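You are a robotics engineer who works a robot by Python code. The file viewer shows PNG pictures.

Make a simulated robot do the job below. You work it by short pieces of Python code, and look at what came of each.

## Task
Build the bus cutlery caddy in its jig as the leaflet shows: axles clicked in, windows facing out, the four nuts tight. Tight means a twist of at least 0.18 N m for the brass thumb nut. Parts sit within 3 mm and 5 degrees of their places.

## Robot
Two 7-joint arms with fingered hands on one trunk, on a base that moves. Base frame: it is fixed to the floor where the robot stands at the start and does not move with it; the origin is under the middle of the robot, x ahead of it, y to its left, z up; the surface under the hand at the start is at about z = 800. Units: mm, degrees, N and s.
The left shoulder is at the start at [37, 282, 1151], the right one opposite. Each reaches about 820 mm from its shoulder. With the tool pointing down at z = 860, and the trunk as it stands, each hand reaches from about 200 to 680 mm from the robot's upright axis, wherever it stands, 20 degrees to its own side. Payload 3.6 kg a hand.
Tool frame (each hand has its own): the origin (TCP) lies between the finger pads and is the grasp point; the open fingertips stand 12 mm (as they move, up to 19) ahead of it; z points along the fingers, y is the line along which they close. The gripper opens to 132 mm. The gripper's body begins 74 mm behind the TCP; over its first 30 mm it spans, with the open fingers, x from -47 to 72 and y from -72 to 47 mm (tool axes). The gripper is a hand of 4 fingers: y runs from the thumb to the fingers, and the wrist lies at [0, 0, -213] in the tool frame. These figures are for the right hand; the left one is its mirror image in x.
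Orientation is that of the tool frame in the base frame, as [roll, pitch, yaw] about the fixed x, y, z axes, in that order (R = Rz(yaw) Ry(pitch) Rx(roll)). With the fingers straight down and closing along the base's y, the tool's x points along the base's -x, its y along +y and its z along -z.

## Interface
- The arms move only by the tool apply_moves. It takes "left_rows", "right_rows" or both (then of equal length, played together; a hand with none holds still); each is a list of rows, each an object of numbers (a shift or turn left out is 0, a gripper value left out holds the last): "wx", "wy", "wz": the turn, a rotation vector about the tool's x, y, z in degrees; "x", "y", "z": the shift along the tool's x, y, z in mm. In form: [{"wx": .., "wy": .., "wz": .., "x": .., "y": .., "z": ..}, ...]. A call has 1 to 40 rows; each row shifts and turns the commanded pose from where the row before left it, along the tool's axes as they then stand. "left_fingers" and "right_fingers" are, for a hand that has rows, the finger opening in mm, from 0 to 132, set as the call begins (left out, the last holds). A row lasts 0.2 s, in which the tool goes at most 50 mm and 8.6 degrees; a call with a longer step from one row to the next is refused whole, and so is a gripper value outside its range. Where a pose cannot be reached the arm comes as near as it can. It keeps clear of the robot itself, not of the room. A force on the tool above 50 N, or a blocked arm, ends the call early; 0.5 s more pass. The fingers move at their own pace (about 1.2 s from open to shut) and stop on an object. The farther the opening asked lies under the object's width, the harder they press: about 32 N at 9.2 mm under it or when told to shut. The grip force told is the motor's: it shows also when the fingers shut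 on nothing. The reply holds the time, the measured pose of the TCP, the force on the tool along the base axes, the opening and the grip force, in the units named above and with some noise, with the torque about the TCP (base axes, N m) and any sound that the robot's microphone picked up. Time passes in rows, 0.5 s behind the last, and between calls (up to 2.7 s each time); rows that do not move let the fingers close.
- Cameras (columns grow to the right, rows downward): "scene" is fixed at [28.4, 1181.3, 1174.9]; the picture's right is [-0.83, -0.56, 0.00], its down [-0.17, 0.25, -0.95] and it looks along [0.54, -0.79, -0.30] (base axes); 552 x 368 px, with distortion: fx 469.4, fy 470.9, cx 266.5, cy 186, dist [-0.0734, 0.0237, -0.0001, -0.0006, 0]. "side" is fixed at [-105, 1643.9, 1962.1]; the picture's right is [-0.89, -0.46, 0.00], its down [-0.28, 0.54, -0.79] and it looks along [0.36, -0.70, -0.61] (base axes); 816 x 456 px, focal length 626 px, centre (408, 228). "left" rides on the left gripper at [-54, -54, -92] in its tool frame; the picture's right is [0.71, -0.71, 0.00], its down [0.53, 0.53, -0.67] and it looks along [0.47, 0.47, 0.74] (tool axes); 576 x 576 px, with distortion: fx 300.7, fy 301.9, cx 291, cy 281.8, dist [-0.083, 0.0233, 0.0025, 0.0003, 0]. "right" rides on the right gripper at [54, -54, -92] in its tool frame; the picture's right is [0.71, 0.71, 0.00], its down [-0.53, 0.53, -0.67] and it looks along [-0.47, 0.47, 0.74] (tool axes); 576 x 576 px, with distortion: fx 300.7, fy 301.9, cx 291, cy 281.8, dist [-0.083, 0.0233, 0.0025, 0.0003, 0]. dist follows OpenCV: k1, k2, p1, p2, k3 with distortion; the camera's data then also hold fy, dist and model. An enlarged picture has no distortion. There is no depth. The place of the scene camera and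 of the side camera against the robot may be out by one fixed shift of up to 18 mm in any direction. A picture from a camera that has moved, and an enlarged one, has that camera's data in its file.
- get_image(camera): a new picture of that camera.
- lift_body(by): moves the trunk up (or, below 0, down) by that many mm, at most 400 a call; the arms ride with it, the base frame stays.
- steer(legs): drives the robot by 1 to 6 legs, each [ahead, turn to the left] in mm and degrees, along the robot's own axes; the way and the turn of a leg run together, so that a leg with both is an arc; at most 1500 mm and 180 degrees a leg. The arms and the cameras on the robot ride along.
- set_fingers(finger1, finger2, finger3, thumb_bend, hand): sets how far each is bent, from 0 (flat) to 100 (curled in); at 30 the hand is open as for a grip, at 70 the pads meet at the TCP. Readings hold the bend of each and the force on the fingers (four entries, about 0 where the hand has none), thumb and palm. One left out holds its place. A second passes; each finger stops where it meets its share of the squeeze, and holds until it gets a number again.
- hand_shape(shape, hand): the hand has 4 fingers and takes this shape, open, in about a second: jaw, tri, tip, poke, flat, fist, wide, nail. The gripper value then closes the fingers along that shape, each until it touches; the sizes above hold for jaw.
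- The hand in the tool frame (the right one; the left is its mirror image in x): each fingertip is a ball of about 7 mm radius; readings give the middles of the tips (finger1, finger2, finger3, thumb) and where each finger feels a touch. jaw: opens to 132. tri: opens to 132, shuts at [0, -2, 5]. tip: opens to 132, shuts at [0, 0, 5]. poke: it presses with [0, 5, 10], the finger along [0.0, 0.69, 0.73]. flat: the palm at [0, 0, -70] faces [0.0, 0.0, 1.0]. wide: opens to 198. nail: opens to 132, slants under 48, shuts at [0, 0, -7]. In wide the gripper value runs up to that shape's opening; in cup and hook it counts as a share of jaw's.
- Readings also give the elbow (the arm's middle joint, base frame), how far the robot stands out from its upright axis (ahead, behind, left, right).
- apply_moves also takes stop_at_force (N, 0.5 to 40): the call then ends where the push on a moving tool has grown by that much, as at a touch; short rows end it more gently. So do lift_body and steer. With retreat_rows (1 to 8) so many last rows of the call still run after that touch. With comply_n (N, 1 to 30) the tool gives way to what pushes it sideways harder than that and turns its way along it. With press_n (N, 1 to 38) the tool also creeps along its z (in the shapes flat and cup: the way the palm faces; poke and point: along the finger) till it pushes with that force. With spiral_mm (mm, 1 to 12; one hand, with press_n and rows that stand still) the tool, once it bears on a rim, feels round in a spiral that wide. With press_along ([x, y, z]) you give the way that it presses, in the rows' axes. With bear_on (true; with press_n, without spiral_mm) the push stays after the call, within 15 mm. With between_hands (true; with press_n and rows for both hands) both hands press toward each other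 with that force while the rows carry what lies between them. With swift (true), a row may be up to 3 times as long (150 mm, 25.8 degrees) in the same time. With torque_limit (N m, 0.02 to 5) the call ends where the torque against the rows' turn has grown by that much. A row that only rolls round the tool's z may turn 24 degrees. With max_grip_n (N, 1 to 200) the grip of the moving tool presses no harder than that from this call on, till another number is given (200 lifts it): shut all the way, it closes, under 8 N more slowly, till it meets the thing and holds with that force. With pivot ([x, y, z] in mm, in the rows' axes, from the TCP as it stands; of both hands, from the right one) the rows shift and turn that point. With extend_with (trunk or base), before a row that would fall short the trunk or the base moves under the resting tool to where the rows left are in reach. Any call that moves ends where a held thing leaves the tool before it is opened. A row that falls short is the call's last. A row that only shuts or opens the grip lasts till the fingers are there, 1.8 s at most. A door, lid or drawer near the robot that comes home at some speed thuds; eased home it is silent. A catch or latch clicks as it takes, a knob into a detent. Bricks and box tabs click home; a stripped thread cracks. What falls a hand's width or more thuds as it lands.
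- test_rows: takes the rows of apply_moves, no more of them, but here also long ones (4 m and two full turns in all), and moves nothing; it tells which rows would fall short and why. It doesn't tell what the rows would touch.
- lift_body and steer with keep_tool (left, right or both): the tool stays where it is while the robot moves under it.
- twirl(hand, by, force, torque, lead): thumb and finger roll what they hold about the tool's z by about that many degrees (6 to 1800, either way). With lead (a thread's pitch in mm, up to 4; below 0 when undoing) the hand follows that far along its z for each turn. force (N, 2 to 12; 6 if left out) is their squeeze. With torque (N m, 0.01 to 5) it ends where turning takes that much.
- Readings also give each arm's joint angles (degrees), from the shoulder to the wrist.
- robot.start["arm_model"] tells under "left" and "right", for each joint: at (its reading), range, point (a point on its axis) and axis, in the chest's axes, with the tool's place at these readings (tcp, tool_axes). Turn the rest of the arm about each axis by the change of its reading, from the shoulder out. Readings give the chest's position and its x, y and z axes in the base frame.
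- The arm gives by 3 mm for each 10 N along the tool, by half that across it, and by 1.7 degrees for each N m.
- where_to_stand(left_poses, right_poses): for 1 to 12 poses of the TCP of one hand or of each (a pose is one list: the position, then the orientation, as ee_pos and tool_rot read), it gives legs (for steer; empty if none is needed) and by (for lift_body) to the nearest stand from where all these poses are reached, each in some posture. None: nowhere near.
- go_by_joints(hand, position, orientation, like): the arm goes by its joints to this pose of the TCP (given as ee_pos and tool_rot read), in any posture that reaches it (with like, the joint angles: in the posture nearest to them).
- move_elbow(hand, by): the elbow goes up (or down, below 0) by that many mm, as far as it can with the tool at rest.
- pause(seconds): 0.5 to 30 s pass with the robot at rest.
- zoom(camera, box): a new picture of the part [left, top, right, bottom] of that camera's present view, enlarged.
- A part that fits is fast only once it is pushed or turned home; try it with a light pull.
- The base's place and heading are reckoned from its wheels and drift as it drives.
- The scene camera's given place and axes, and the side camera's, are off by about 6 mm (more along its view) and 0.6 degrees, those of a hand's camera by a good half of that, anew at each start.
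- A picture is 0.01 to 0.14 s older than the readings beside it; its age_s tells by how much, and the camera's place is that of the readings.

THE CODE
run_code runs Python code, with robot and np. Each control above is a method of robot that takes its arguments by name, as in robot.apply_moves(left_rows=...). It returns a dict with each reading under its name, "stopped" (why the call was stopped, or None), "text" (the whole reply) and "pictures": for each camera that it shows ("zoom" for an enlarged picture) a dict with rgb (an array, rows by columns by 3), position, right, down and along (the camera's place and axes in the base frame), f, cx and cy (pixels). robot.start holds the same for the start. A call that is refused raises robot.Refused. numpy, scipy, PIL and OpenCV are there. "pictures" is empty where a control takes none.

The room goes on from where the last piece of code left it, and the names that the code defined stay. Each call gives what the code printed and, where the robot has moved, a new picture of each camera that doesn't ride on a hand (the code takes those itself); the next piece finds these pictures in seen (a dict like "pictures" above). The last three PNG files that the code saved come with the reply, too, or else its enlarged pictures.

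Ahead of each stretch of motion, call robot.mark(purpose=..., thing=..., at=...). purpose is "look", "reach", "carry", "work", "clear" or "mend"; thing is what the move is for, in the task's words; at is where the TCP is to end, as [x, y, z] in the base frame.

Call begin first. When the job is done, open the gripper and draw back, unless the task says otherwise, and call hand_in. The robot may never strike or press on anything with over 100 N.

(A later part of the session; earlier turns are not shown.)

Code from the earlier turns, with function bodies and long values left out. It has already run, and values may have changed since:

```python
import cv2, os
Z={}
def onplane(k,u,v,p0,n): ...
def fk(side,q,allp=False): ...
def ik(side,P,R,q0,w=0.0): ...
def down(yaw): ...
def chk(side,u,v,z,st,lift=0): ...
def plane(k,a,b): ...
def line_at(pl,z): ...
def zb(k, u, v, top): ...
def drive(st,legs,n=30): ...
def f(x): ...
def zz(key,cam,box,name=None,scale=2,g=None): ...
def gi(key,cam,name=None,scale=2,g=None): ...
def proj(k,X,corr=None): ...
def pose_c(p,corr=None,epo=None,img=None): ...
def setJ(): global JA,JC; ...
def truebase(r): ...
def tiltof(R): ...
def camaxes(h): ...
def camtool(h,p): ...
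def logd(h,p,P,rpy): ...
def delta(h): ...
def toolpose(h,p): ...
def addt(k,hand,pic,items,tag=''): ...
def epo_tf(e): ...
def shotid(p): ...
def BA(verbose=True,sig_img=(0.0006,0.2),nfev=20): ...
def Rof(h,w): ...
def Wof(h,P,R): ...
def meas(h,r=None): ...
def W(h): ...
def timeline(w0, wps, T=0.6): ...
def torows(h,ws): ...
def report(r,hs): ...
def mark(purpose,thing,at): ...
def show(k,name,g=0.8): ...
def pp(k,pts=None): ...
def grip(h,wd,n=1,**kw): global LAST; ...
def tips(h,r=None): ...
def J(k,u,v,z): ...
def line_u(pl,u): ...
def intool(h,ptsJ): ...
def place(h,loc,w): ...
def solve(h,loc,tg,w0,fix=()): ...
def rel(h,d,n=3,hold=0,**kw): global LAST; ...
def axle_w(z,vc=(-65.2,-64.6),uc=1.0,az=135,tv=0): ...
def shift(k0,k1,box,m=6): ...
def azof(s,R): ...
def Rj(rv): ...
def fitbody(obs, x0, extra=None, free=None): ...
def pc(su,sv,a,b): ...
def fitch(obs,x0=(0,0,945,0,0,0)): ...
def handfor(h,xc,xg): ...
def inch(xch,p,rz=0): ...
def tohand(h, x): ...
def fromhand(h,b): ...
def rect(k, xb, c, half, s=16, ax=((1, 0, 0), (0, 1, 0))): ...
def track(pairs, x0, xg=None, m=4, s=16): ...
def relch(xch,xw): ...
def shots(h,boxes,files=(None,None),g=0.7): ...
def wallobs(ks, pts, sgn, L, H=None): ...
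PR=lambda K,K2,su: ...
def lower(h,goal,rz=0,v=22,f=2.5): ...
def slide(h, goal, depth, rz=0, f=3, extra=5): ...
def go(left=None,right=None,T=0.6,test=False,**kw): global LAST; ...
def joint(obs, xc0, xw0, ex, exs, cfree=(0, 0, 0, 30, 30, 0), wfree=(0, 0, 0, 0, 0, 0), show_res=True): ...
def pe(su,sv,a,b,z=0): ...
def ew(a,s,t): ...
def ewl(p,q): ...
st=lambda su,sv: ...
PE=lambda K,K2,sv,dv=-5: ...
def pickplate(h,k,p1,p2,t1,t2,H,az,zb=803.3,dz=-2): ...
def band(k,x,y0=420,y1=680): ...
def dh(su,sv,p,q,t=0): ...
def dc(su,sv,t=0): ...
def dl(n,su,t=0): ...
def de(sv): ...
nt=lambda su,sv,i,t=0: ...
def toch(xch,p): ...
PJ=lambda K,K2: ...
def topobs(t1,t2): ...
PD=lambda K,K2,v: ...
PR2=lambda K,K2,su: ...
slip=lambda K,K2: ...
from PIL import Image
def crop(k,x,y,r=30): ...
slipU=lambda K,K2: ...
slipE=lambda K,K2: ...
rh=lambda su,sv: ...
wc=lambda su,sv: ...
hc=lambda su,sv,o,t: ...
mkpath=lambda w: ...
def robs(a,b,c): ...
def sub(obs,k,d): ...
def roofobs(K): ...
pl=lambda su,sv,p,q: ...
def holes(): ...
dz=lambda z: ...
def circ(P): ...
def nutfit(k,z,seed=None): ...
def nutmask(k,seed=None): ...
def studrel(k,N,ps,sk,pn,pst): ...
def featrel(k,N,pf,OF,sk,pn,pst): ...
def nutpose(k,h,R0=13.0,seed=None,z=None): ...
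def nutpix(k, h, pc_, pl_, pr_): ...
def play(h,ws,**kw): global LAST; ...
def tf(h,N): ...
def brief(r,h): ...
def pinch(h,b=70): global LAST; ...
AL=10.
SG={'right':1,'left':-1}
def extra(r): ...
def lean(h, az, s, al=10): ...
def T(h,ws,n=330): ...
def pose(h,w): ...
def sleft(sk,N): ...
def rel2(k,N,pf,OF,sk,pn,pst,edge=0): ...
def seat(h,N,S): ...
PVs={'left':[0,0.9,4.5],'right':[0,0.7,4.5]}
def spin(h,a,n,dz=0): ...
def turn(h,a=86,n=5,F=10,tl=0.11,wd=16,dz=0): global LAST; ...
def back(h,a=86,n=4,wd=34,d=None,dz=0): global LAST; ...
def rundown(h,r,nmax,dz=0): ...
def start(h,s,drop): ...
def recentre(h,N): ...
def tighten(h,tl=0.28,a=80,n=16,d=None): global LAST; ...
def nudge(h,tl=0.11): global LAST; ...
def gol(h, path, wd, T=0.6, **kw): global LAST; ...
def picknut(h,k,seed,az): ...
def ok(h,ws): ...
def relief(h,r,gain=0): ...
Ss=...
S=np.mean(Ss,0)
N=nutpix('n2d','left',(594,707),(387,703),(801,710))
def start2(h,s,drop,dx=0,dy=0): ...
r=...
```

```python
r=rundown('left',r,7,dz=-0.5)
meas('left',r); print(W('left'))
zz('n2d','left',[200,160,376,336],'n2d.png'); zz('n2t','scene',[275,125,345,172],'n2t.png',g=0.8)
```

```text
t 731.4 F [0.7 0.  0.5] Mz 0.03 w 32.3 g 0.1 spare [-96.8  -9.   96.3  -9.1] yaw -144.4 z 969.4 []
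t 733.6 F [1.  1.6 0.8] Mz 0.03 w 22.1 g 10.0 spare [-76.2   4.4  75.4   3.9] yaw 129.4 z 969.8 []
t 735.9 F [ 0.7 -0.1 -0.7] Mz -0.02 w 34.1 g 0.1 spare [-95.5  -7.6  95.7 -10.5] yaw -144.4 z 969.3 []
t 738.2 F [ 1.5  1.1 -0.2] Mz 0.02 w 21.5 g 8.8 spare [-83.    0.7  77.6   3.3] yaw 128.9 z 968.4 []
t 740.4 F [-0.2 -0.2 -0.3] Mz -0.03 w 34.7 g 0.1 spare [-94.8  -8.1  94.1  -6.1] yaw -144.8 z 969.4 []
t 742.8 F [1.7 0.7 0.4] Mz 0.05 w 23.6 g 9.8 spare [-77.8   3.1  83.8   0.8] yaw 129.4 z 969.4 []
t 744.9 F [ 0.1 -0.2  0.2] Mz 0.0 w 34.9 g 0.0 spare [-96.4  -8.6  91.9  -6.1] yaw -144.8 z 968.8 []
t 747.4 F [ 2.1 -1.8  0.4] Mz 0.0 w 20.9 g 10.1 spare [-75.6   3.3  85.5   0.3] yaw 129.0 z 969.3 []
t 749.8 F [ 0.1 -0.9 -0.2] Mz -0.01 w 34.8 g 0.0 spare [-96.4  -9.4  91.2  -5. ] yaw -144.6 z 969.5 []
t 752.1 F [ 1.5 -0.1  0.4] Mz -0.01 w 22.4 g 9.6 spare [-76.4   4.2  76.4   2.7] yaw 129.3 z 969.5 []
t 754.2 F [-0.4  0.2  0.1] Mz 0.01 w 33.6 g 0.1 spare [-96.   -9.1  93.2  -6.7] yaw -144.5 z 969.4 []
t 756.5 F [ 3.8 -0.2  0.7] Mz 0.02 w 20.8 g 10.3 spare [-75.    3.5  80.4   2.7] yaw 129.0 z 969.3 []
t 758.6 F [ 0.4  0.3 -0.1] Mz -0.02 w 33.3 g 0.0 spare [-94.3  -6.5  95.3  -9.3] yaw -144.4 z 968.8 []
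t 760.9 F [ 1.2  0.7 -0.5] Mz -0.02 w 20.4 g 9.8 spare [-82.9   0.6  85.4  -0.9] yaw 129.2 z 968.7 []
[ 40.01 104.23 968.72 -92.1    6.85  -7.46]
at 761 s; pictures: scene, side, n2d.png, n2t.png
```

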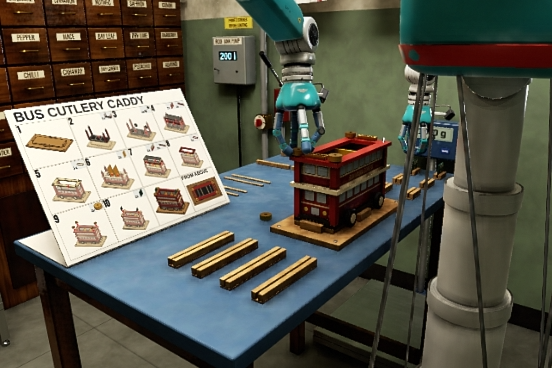

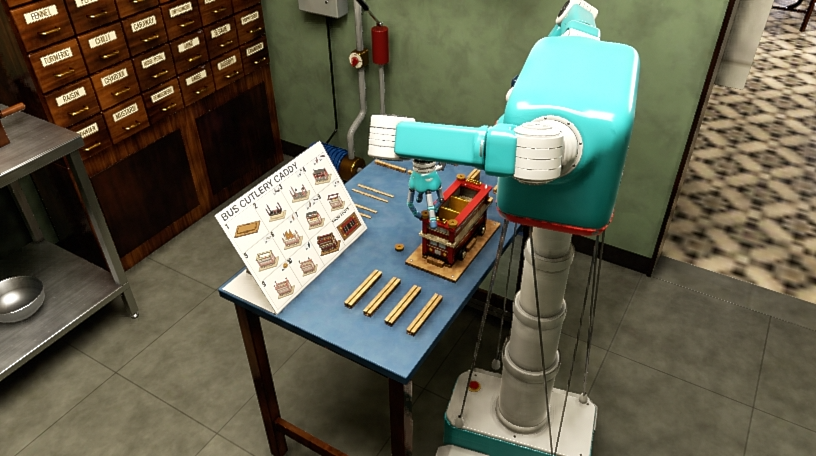

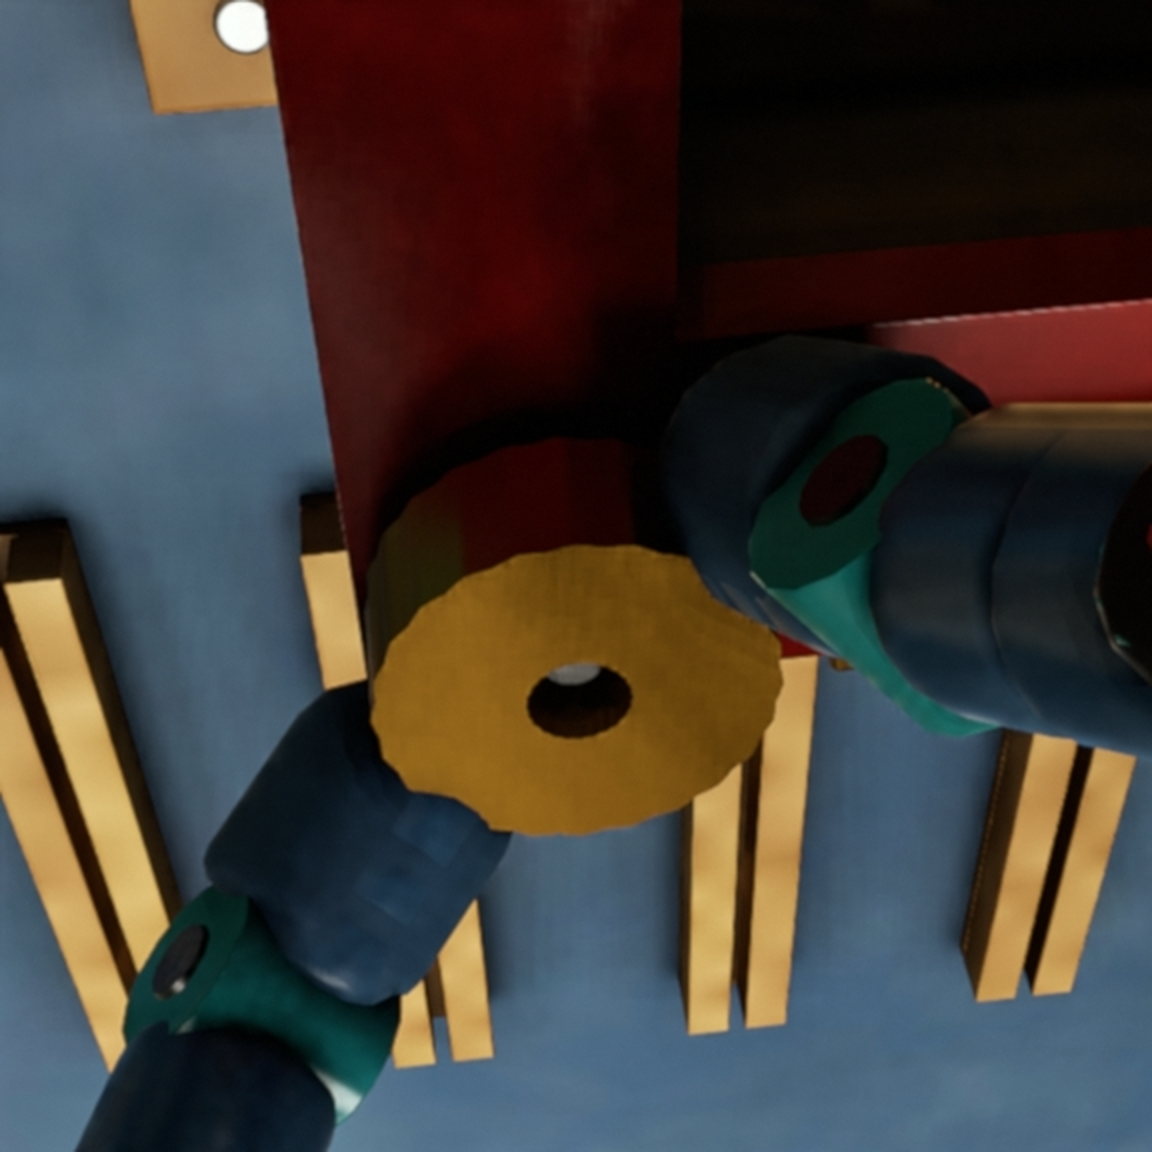

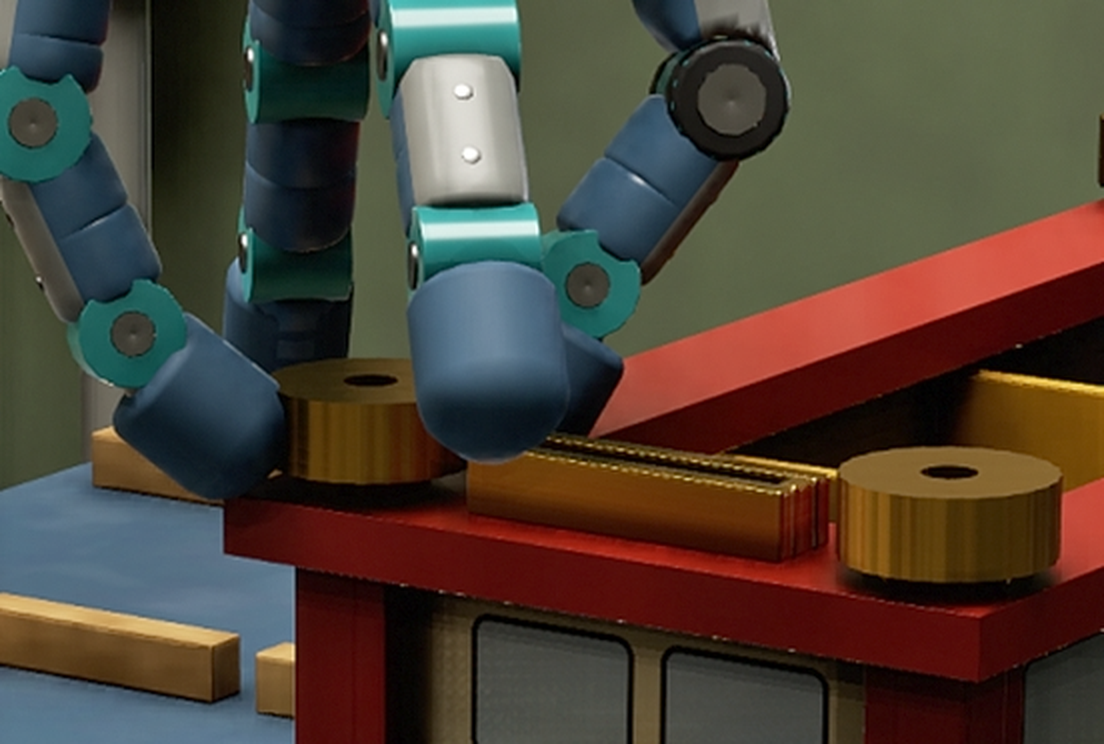

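```python
r=rundown('left',r,7)
meas('left',r); print(W('left'))
zz('n2d','left',[200,160,376,336],'n2d.png'); zz('n2t','scene',[275,125,345,172],'n2t.png',g=0.8)
```

```text
t 763.3 F [0.5 0.7 0.1] Mz 0.03 w 33.9 g 0.0 spare [-92.7  -6.8  96.1  -9. ] yaw -144.5 z 969.5 []
t 765.5 F [ 3.   0.1 -0.4] Mz 0.0 w 22.5 g 10.4 spare [-76.    3.6  75.2   3.9] yaw 129.0 z 969.2 []
t 767.6 F [ 0.1 -0.2  0.7] Mz 0.01 w 34.0 g 0.0 spare [-93.2  -7.   96.2  -8.6] yaw -144.5 z 969.0 []
t 769.9 F [ 1.3 -0.3  0.3] Mz 0.03 w 23.1 g 10.1 spare [-75.6   3.6  83.6  -0.2] yaw 129.2 z 968.4 []
t 772.0 F [-0.4  0.5  0.3] Mz -0.02 w 34.6 g 0.0 spare [-95.9  -9.5  93.9  -7.9] yaw -144.8 z 968.8 []
t 774.6 F [ 2.1 -0.1 -0.5] Mz 0.03 w 23.9 g 10.2 spare [-75.3   4.3  75.    4.1] yaw 129.1 z 968.5 []
t 776.7 F [ 0.5 -0.2 -0.2] Mz -0.01 w 33.4 g 0.1 spare [-96.   -9.5  94.4  -8.1] yaw -144.5 z 969.7 []
t 779.2 F [-0.3  0.5  0.6] Mz 0.04 w 22.1 g 9.5 spare [-83.6   0.9  75.1   3.5] yaw 136.2 z 968.9 ['stopped in row 6 (left hand): the torque grew by the amount asked; the commanded pose is now the measured one']
[ 40.47 104.52 968.31 -85.03   7.59  -6.57]
at 779 s; pictures: scene, side, n2d.png, n2t.png
```

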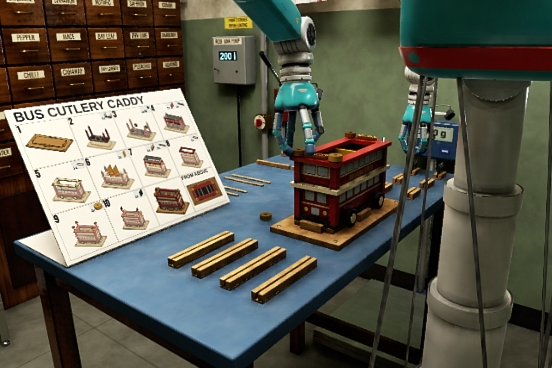

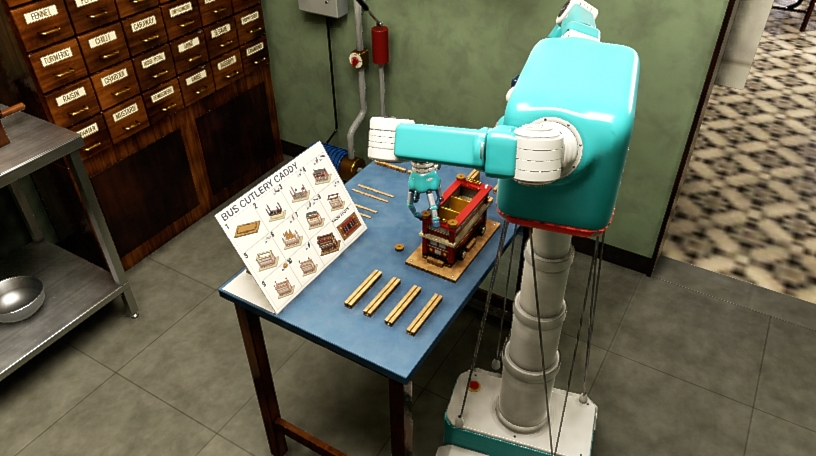

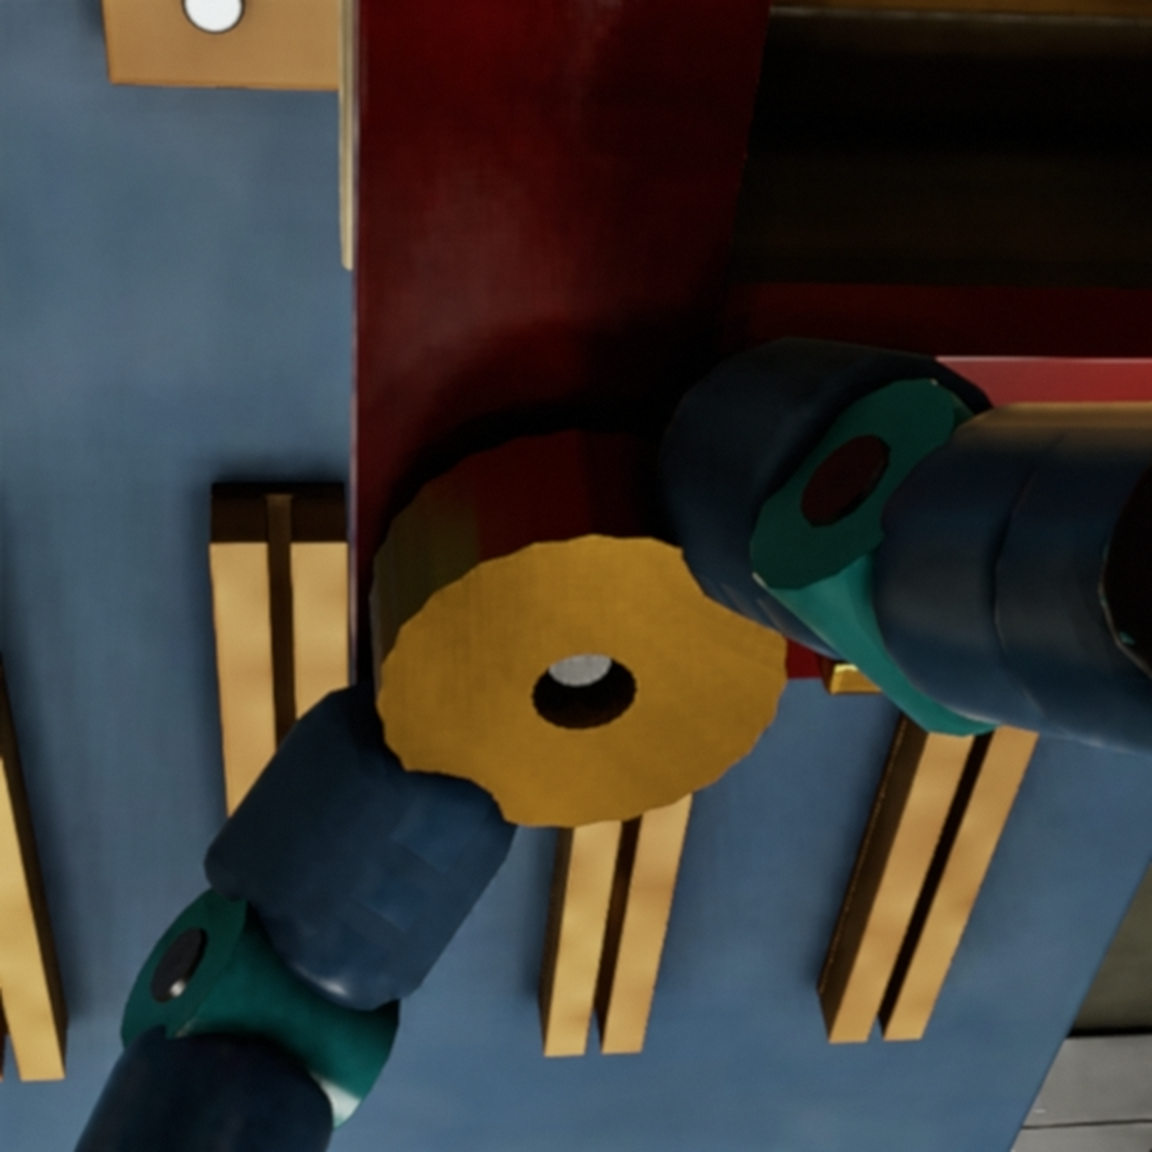

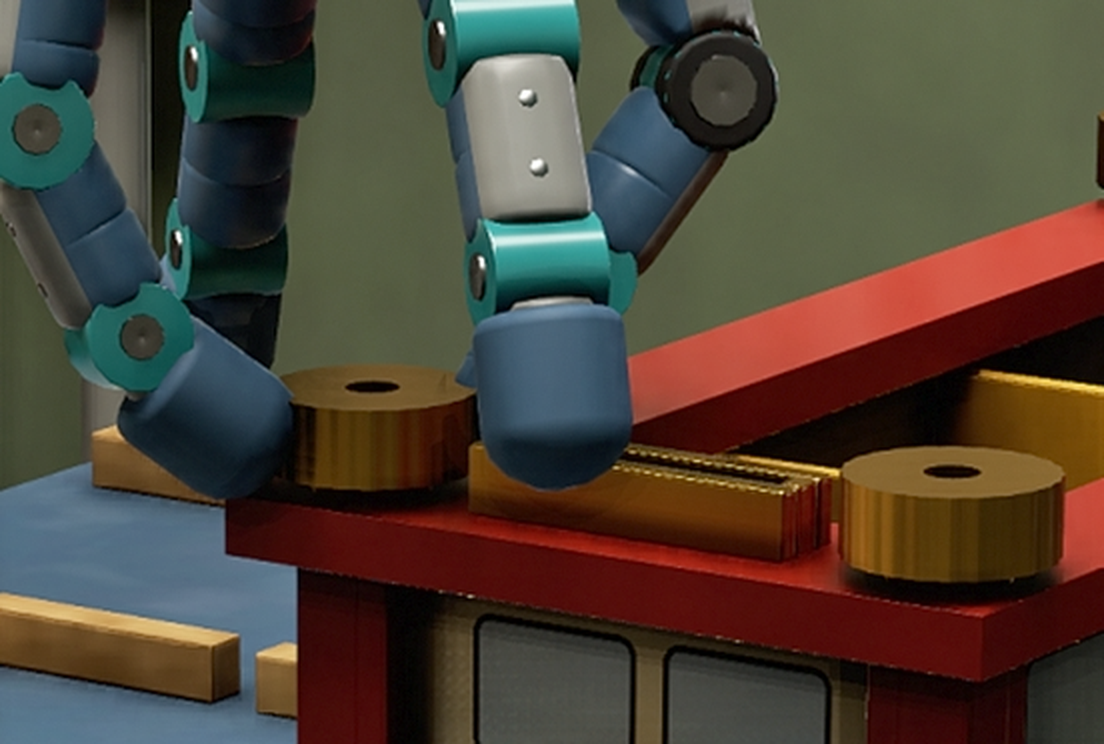

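```python
r=back('left',a=78,dz=0.3)
r=tighten('left',tl=0.28)
meas('left',r); print(W('left'))
zz('n2d','left',[200,160,376,336],'n2d.png')
```

```text
t 781.7 F [ 0.2 -0.2  0.6] Mz -0.01 w 34.5 g 0.0 spare [-96.1 -10.5  96.1  -9.3] yaw -145.6 z 968.9 []
t 786.0 F [-0.3  0.1  0.3] Mz 0.01 w 15.1 g 0.1 spare [-93.4  -7.2  94.9  -9.1] yaw 167.0 z 972.0 ['heard: pop', 'stopped in row 12 (left hand): the held thing left the tool; the commanded pose is now the measured one']
  moment [0.0, -0.02, 0.01] ff [0.1, 0.3, 0.1, 0.0, 0.0, 0.0] [None, [-5.0, 10.4, 5.4], None, None]
[ 41.8  103.62 971.9  -54.32   9.66  -1.88]
at 786 s; pictures: scene, side, n2d.png
```

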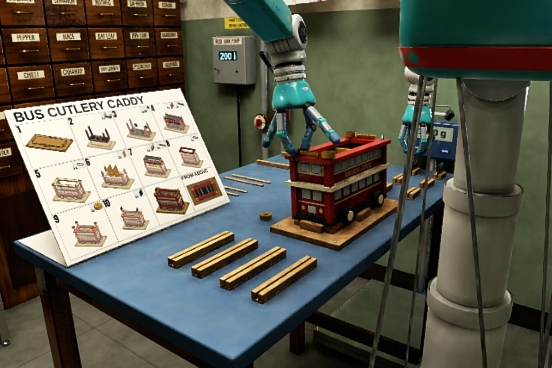

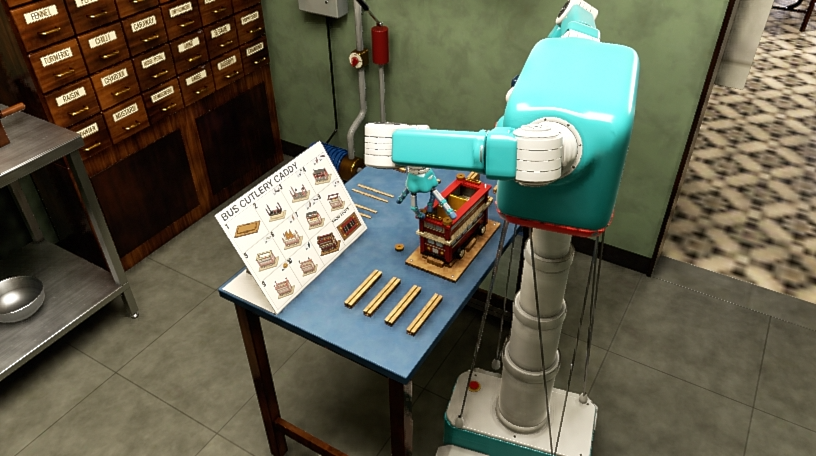

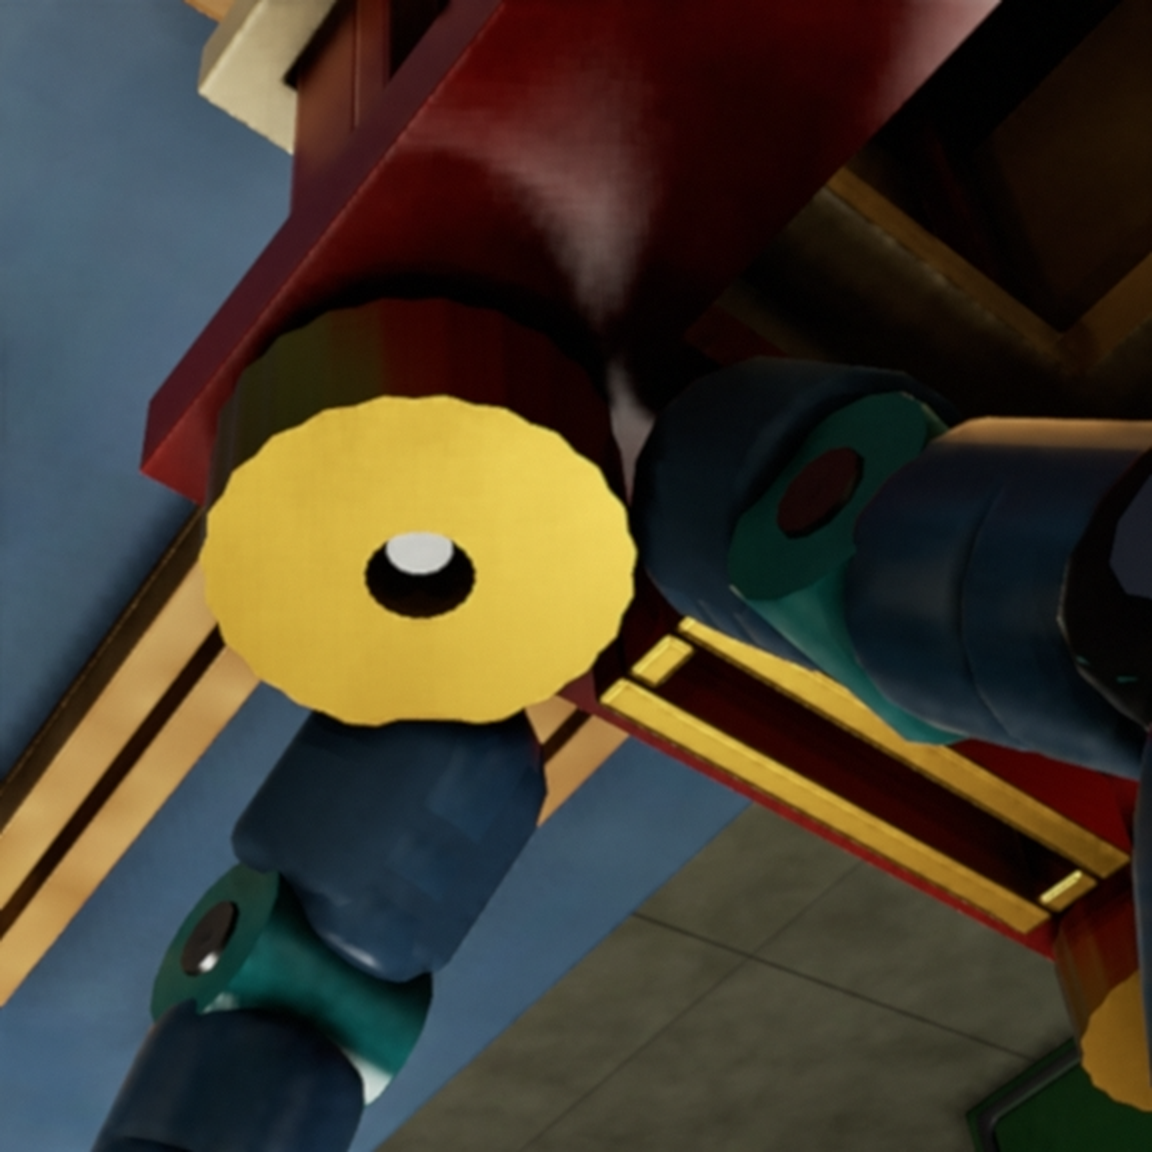

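```python
zz('m1','scene',[270,110,410,255],'m1.png',g=0.7)
zz('m2','scene',[280,185,390,250],'m2.png',g=0.6)
zz('m3','side',[395,165,515,285],'m3.png',g=0.7)
print(r['text'])
```

```text
time: 786.0
left_ee_pos: [500.6, 425.7, 972.0]
left_tool_rot: [179.8, -9.8, 167.0]
left_contact_force: [-0.3, 0.1, 0.3]
left_moment: [0.0, -0.02, 0.01]
left_grip_width: 15.1
left_grasp_force: 0.1
left_shape: tip
left_bend: [8.0, 66.0, 6.0, 66.0]
left_finger forces: [0.1, 0.3, 0.1, 0.0, 0.0, 0.0]
left_fingertips: [[-93.4, 0.0, -7.2], [-0.4, 14.4, 5.1], [94.9, 0.3, -9.1], [0.9, -14.9, 4.7]]
left_touch: [-, [-5.0, 10.4, 5.4], -, -]
left_joint angles: [83.4, 13.8, -98.5, 86.6, -86.7, 68.3, -24.3]
left_elbow: [478.4, 667.5, 1313.4]
right_ee_pos: [429.0, -101.2, 872.1]
right_tool_rot: [179.8, 0.1, 131.6]
right_contact_force: [-0.1, 0.3, 0.8]
right_moment: [-0.01, 0.02, 0.02]
right_grip_width: 25.6
right_grasp_force: 0.0
right_shape: jaw
right_bend: [62.0, 63.0, 62.0, 62.0]
right_finger forces: [0.0, 0.1, 0.0, 0.1, 0.0, 0.0]
right_fingertips: [[18.8, -0.2, 4.4], [-0.5, 18.5, 5.1], [-19.7, -0.7, 5.2], [0.2, -19.7, 4.8]]
right_joint angles: [15.7, 91.6, -76.3, 112.0, 58.3, -33.9, 8.8]
right_elbow: [313.2, -200.8, 1332.7]
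left joints allow a turn about the tool's z of: [140.0, -200.0]
trunk travel left (down, up): [-622.0, 54.0]
robot x, y, heading: [167.7, 376.6, 8.8]
stands out: [437.0, 260.0, 346.0, 657.0]
chest position: [168.2, 377.0, 1344.5]
chest axes: [[0.9894, 0.1454, -0.0014], [-0.1454, 0.9894, -0.0002], [0.0014, 0.0004, 1.0]]
heard: pop
stopped in row 12 (left hand): the held thing left the tool; the commanded pose is now the measured one
at 786 s; pictures: m1.png, m2.png, m3.png
```

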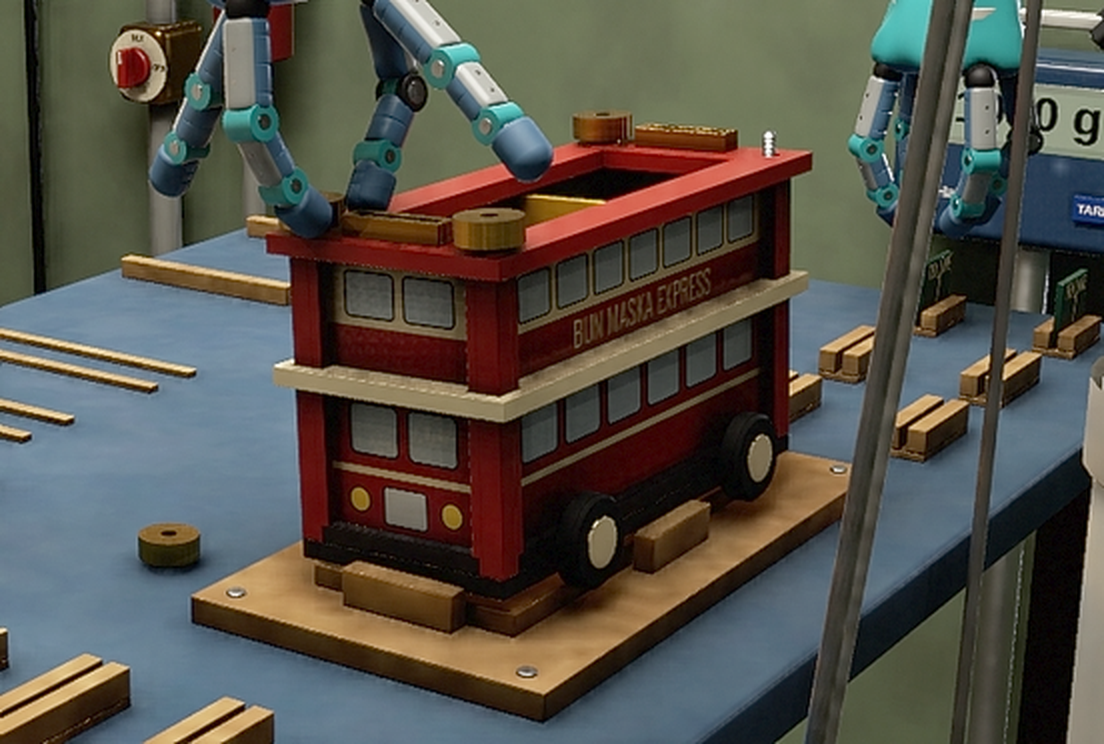

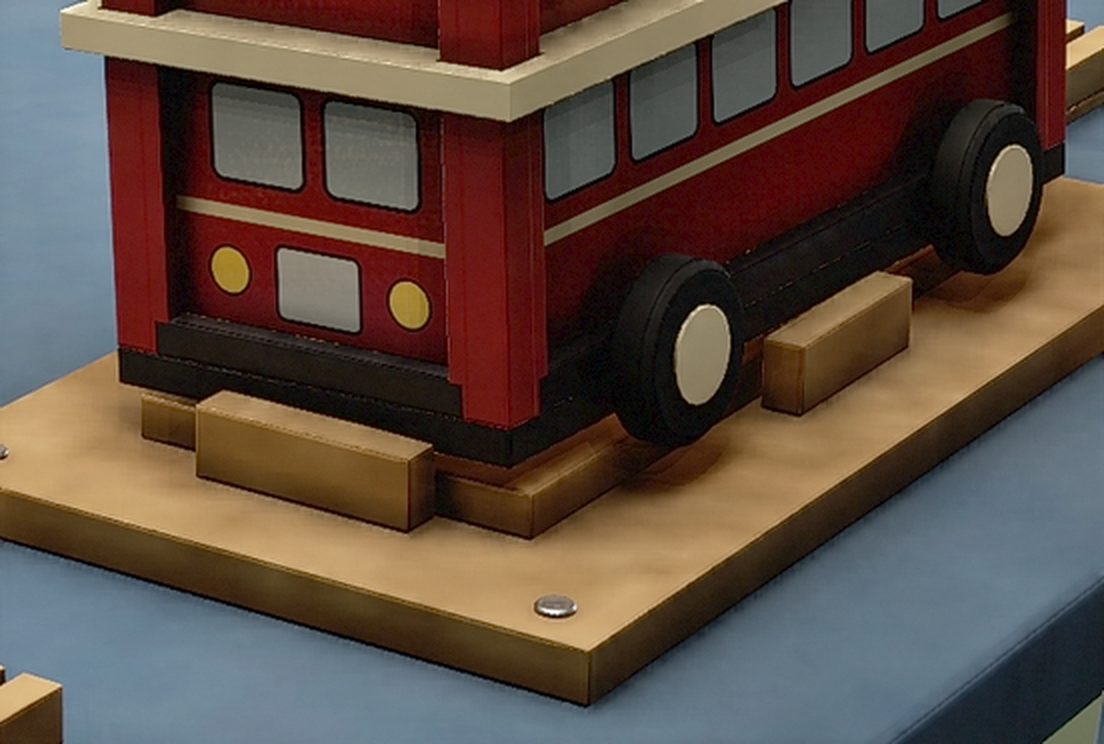

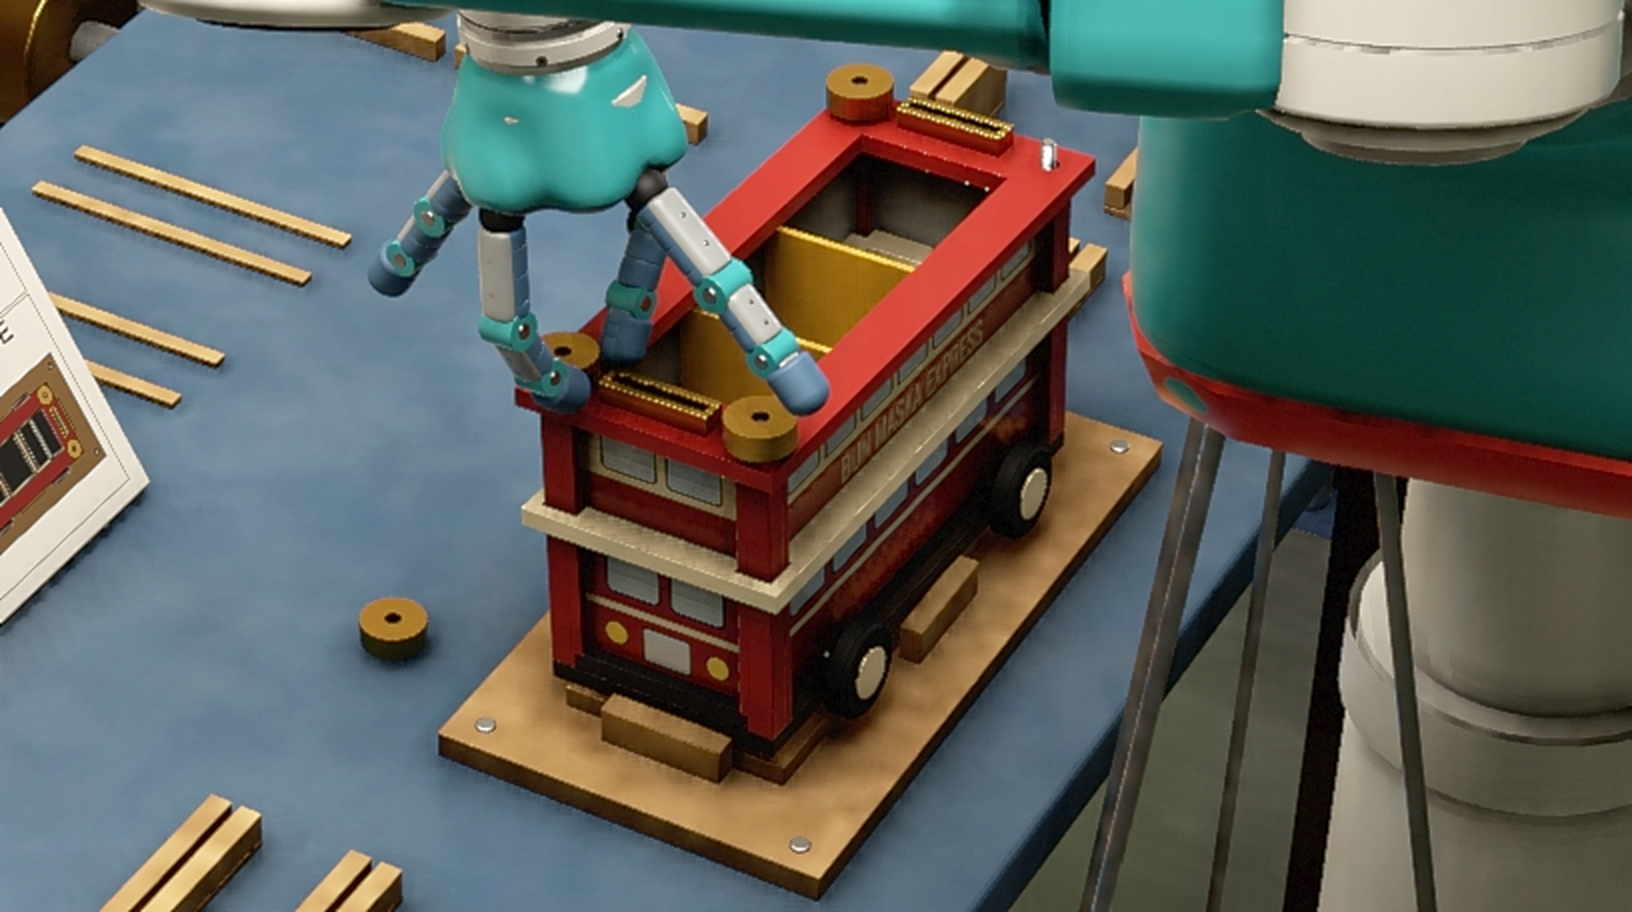

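```python
ks=[k for k in Z if Z[k].get('cam') in('scene','side')]
for k in ks[-90:]:
    p=Z[k]; print(k,p['cam'],p['rgb'].shape[:2],round(p['f']),np.round(p['along'],3),end=' | ')
print()
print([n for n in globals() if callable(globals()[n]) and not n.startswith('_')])
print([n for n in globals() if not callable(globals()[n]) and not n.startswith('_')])
```

```text
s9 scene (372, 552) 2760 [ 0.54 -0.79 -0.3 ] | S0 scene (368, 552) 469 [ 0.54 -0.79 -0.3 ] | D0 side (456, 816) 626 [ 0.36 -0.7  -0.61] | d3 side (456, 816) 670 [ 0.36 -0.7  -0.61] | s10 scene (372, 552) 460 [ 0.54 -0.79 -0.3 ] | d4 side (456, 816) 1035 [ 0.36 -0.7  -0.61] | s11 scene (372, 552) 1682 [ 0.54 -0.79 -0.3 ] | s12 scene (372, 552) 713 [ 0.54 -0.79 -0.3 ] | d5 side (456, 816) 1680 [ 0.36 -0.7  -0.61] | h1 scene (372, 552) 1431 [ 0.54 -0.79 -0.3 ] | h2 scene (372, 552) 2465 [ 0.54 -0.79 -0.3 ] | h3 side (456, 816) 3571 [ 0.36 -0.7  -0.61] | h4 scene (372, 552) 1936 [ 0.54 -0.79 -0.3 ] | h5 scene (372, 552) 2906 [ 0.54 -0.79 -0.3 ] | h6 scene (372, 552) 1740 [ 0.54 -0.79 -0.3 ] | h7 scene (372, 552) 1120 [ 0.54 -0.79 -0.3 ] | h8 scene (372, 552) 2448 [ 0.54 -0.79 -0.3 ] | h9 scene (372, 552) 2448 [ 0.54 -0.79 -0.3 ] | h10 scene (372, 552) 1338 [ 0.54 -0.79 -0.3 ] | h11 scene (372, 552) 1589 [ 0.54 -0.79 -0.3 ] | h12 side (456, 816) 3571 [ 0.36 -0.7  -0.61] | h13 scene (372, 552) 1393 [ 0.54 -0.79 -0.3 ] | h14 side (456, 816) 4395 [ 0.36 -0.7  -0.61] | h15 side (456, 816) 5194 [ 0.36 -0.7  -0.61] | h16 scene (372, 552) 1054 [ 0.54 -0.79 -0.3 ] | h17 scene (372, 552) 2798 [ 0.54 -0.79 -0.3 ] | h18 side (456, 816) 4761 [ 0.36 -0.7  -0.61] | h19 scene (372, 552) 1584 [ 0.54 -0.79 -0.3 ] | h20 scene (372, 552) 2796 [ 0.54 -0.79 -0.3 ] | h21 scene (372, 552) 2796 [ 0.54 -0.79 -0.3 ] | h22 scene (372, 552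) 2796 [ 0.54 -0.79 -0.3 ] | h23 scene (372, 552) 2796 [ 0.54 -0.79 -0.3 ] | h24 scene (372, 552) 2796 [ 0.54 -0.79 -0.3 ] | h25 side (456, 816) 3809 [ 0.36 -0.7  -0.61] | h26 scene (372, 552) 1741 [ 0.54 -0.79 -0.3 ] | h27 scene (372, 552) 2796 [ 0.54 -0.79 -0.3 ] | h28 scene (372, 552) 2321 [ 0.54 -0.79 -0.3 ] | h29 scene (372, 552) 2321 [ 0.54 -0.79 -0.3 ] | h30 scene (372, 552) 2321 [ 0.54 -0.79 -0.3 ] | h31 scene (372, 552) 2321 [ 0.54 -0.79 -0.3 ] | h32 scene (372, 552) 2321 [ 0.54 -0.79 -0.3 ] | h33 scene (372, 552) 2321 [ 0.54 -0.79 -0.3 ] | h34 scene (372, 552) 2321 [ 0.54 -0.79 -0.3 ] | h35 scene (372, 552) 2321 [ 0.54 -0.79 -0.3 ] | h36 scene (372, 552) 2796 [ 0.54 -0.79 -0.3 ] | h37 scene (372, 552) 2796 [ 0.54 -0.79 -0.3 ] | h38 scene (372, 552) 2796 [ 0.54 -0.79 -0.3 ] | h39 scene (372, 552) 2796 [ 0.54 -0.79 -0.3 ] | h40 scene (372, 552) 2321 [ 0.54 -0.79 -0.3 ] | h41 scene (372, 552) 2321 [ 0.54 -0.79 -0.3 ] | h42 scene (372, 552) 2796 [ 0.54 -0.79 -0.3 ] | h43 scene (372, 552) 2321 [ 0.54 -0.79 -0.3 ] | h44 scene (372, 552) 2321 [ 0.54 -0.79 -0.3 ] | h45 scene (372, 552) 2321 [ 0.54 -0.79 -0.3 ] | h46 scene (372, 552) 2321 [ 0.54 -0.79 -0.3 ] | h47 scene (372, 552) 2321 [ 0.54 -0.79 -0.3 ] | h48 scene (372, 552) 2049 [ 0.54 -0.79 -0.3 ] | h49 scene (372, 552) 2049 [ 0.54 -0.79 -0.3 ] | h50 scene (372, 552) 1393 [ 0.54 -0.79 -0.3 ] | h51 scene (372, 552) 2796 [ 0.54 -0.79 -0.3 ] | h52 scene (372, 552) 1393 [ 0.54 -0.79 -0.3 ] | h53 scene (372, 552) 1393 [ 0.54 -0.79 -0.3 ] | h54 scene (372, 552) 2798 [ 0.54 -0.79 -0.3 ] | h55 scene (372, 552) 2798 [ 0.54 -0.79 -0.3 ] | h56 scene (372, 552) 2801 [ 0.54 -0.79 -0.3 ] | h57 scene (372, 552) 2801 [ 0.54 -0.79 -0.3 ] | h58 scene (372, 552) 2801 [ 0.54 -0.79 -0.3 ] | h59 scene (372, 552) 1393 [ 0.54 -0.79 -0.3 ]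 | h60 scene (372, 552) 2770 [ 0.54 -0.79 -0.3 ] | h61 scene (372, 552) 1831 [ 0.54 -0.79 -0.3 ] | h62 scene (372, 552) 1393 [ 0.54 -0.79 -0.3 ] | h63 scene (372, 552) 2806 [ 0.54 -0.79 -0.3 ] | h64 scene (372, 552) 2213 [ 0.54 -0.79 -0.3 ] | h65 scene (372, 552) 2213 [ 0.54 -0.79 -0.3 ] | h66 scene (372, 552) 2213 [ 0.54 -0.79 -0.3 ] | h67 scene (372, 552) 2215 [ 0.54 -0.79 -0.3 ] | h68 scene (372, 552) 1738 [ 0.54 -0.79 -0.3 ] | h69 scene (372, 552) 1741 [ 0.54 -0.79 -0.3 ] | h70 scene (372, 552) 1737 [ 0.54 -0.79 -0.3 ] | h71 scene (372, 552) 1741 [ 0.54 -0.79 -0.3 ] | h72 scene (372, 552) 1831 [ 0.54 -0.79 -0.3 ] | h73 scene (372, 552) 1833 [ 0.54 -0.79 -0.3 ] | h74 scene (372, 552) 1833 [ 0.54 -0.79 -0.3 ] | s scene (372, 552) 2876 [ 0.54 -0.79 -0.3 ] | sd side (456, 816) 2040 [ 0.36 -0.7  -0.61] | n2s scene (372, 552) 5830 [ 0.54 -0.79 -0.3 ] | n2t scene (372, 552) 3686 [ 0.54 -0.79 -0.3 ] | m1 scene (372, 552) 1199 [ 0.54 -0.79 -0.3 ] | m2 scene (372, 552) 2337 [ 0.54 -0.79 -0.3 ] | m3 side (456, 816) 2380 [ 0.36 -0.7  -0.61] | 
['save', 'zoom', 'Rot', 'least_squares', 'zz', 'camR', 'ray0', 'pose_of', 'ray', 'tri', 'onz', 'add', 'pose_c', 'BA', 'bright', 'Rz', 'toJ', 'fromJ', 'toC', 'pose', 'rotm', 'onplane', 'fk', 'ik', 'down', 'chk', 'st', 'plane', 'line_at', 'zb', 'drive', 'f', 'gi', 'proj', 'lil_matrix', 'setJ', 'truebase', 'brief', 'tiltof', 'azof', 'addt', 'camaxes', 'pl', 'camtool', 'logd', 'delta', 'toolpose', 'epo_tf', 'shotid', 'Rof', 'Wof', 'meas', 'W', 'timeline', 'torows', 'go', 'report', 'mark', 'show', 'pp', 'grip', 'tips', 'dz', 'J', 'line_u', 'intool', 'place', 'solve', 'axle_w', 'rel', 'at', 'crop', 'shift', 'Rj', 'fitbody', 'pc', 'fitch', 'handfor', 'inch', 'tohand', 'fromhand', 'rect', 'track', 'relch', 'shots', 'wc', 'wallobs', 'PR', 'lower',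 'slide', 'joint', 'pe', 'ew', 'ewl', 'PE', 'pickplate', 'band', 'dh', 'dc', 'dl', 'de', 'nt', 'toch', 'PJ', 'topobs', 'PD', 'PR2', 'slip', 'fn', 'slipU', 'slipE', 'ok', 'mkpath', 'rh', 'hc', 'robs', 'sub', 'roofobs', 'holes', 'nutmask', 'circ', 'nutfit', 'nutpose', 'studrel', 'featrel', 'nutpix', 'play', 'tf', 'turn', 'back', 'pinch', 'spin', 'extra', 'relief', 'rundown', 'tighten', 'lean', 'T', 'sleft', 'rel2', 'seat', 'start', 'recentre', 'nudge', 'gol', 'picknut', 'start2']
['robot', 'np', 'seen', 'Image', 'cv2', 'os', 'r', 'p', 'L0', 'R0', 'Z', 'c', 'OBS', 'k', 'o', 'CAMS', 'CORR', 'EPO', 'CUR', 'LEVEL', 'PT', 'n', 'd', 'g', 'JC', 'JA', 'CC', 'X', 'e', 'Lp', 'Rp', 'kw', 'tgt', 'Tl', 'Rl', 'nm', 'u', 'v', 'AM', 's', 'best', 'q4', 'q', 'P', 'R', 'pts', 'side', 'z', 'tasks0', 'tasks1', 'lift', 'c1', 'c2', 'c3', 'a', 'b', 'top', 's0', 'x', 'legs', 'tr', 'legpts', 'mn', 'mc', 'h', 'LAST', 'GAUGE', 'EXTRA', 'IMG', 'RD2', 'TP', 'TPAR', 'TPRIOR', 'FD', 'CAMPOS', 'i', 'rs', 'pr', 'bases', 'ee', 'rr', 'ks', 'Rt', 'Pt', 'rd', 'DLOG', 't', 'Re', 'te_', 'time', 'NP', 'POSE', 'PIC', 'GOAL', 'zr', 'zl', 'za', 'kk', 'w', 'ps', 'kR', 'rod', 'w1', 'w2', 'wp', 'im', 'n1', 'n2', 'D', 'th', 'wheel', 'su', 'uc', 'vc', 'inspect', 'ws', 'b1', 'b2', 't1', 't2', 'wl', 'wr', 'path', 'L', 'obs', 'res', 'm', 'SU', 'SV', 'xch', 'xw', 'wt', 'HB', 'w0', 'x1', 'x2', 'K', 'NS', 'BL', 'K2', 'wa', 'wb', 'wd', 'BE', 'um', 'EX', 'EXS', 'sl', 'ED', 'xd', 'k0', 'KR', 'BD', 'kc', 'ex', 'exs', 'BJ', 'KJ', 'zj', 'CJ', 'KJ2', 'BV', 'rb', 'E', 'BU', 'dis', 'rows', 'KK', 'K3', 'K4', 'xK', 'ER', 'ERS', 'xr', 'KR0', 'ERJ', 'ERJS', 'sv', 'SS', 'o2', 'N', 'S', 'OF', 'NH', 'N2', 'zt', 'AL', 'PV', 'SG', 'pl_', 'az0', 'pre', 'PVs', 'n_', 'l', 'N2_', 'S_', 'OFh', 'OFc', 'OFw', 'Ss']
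at 786 s; pictures: none, as the robot has not moved
```

```python
def sheet(keys,name,cols=2,g=0.6,sc=1.4):
    ims=[]
    for k in keys:
        a=(255*(Z[k]['rgb']/255.)**g).astype(np.uint8); a=cv2.resize(a,(int(552*sc),int(372*sc)),interpolation=cv2.INTER_CUBIC).copy(); cv2.putText(a,k,(8,26),0,0.9,(255,255,0),2); ims.append(a)
    while len(ims)%cols: ims.append(np.zeros_like(ims[0]))
    Image.fromarray(np.vstack([np.hstack(ims[i:i+cols]) for i in range(0,len(ims),cols)])).save(name)
sheet(['h1','h2','h3','h4','h5','h6'],'o1.png')
sheet(['h8','h12','h14','h15','h17','h18'],'o2.png')
sheet(['h19','h20','h25','h26','h59','h62'],'o3.png')
```

```text
at 786 s; pictures: o1.png, o2.png, o3.png
```

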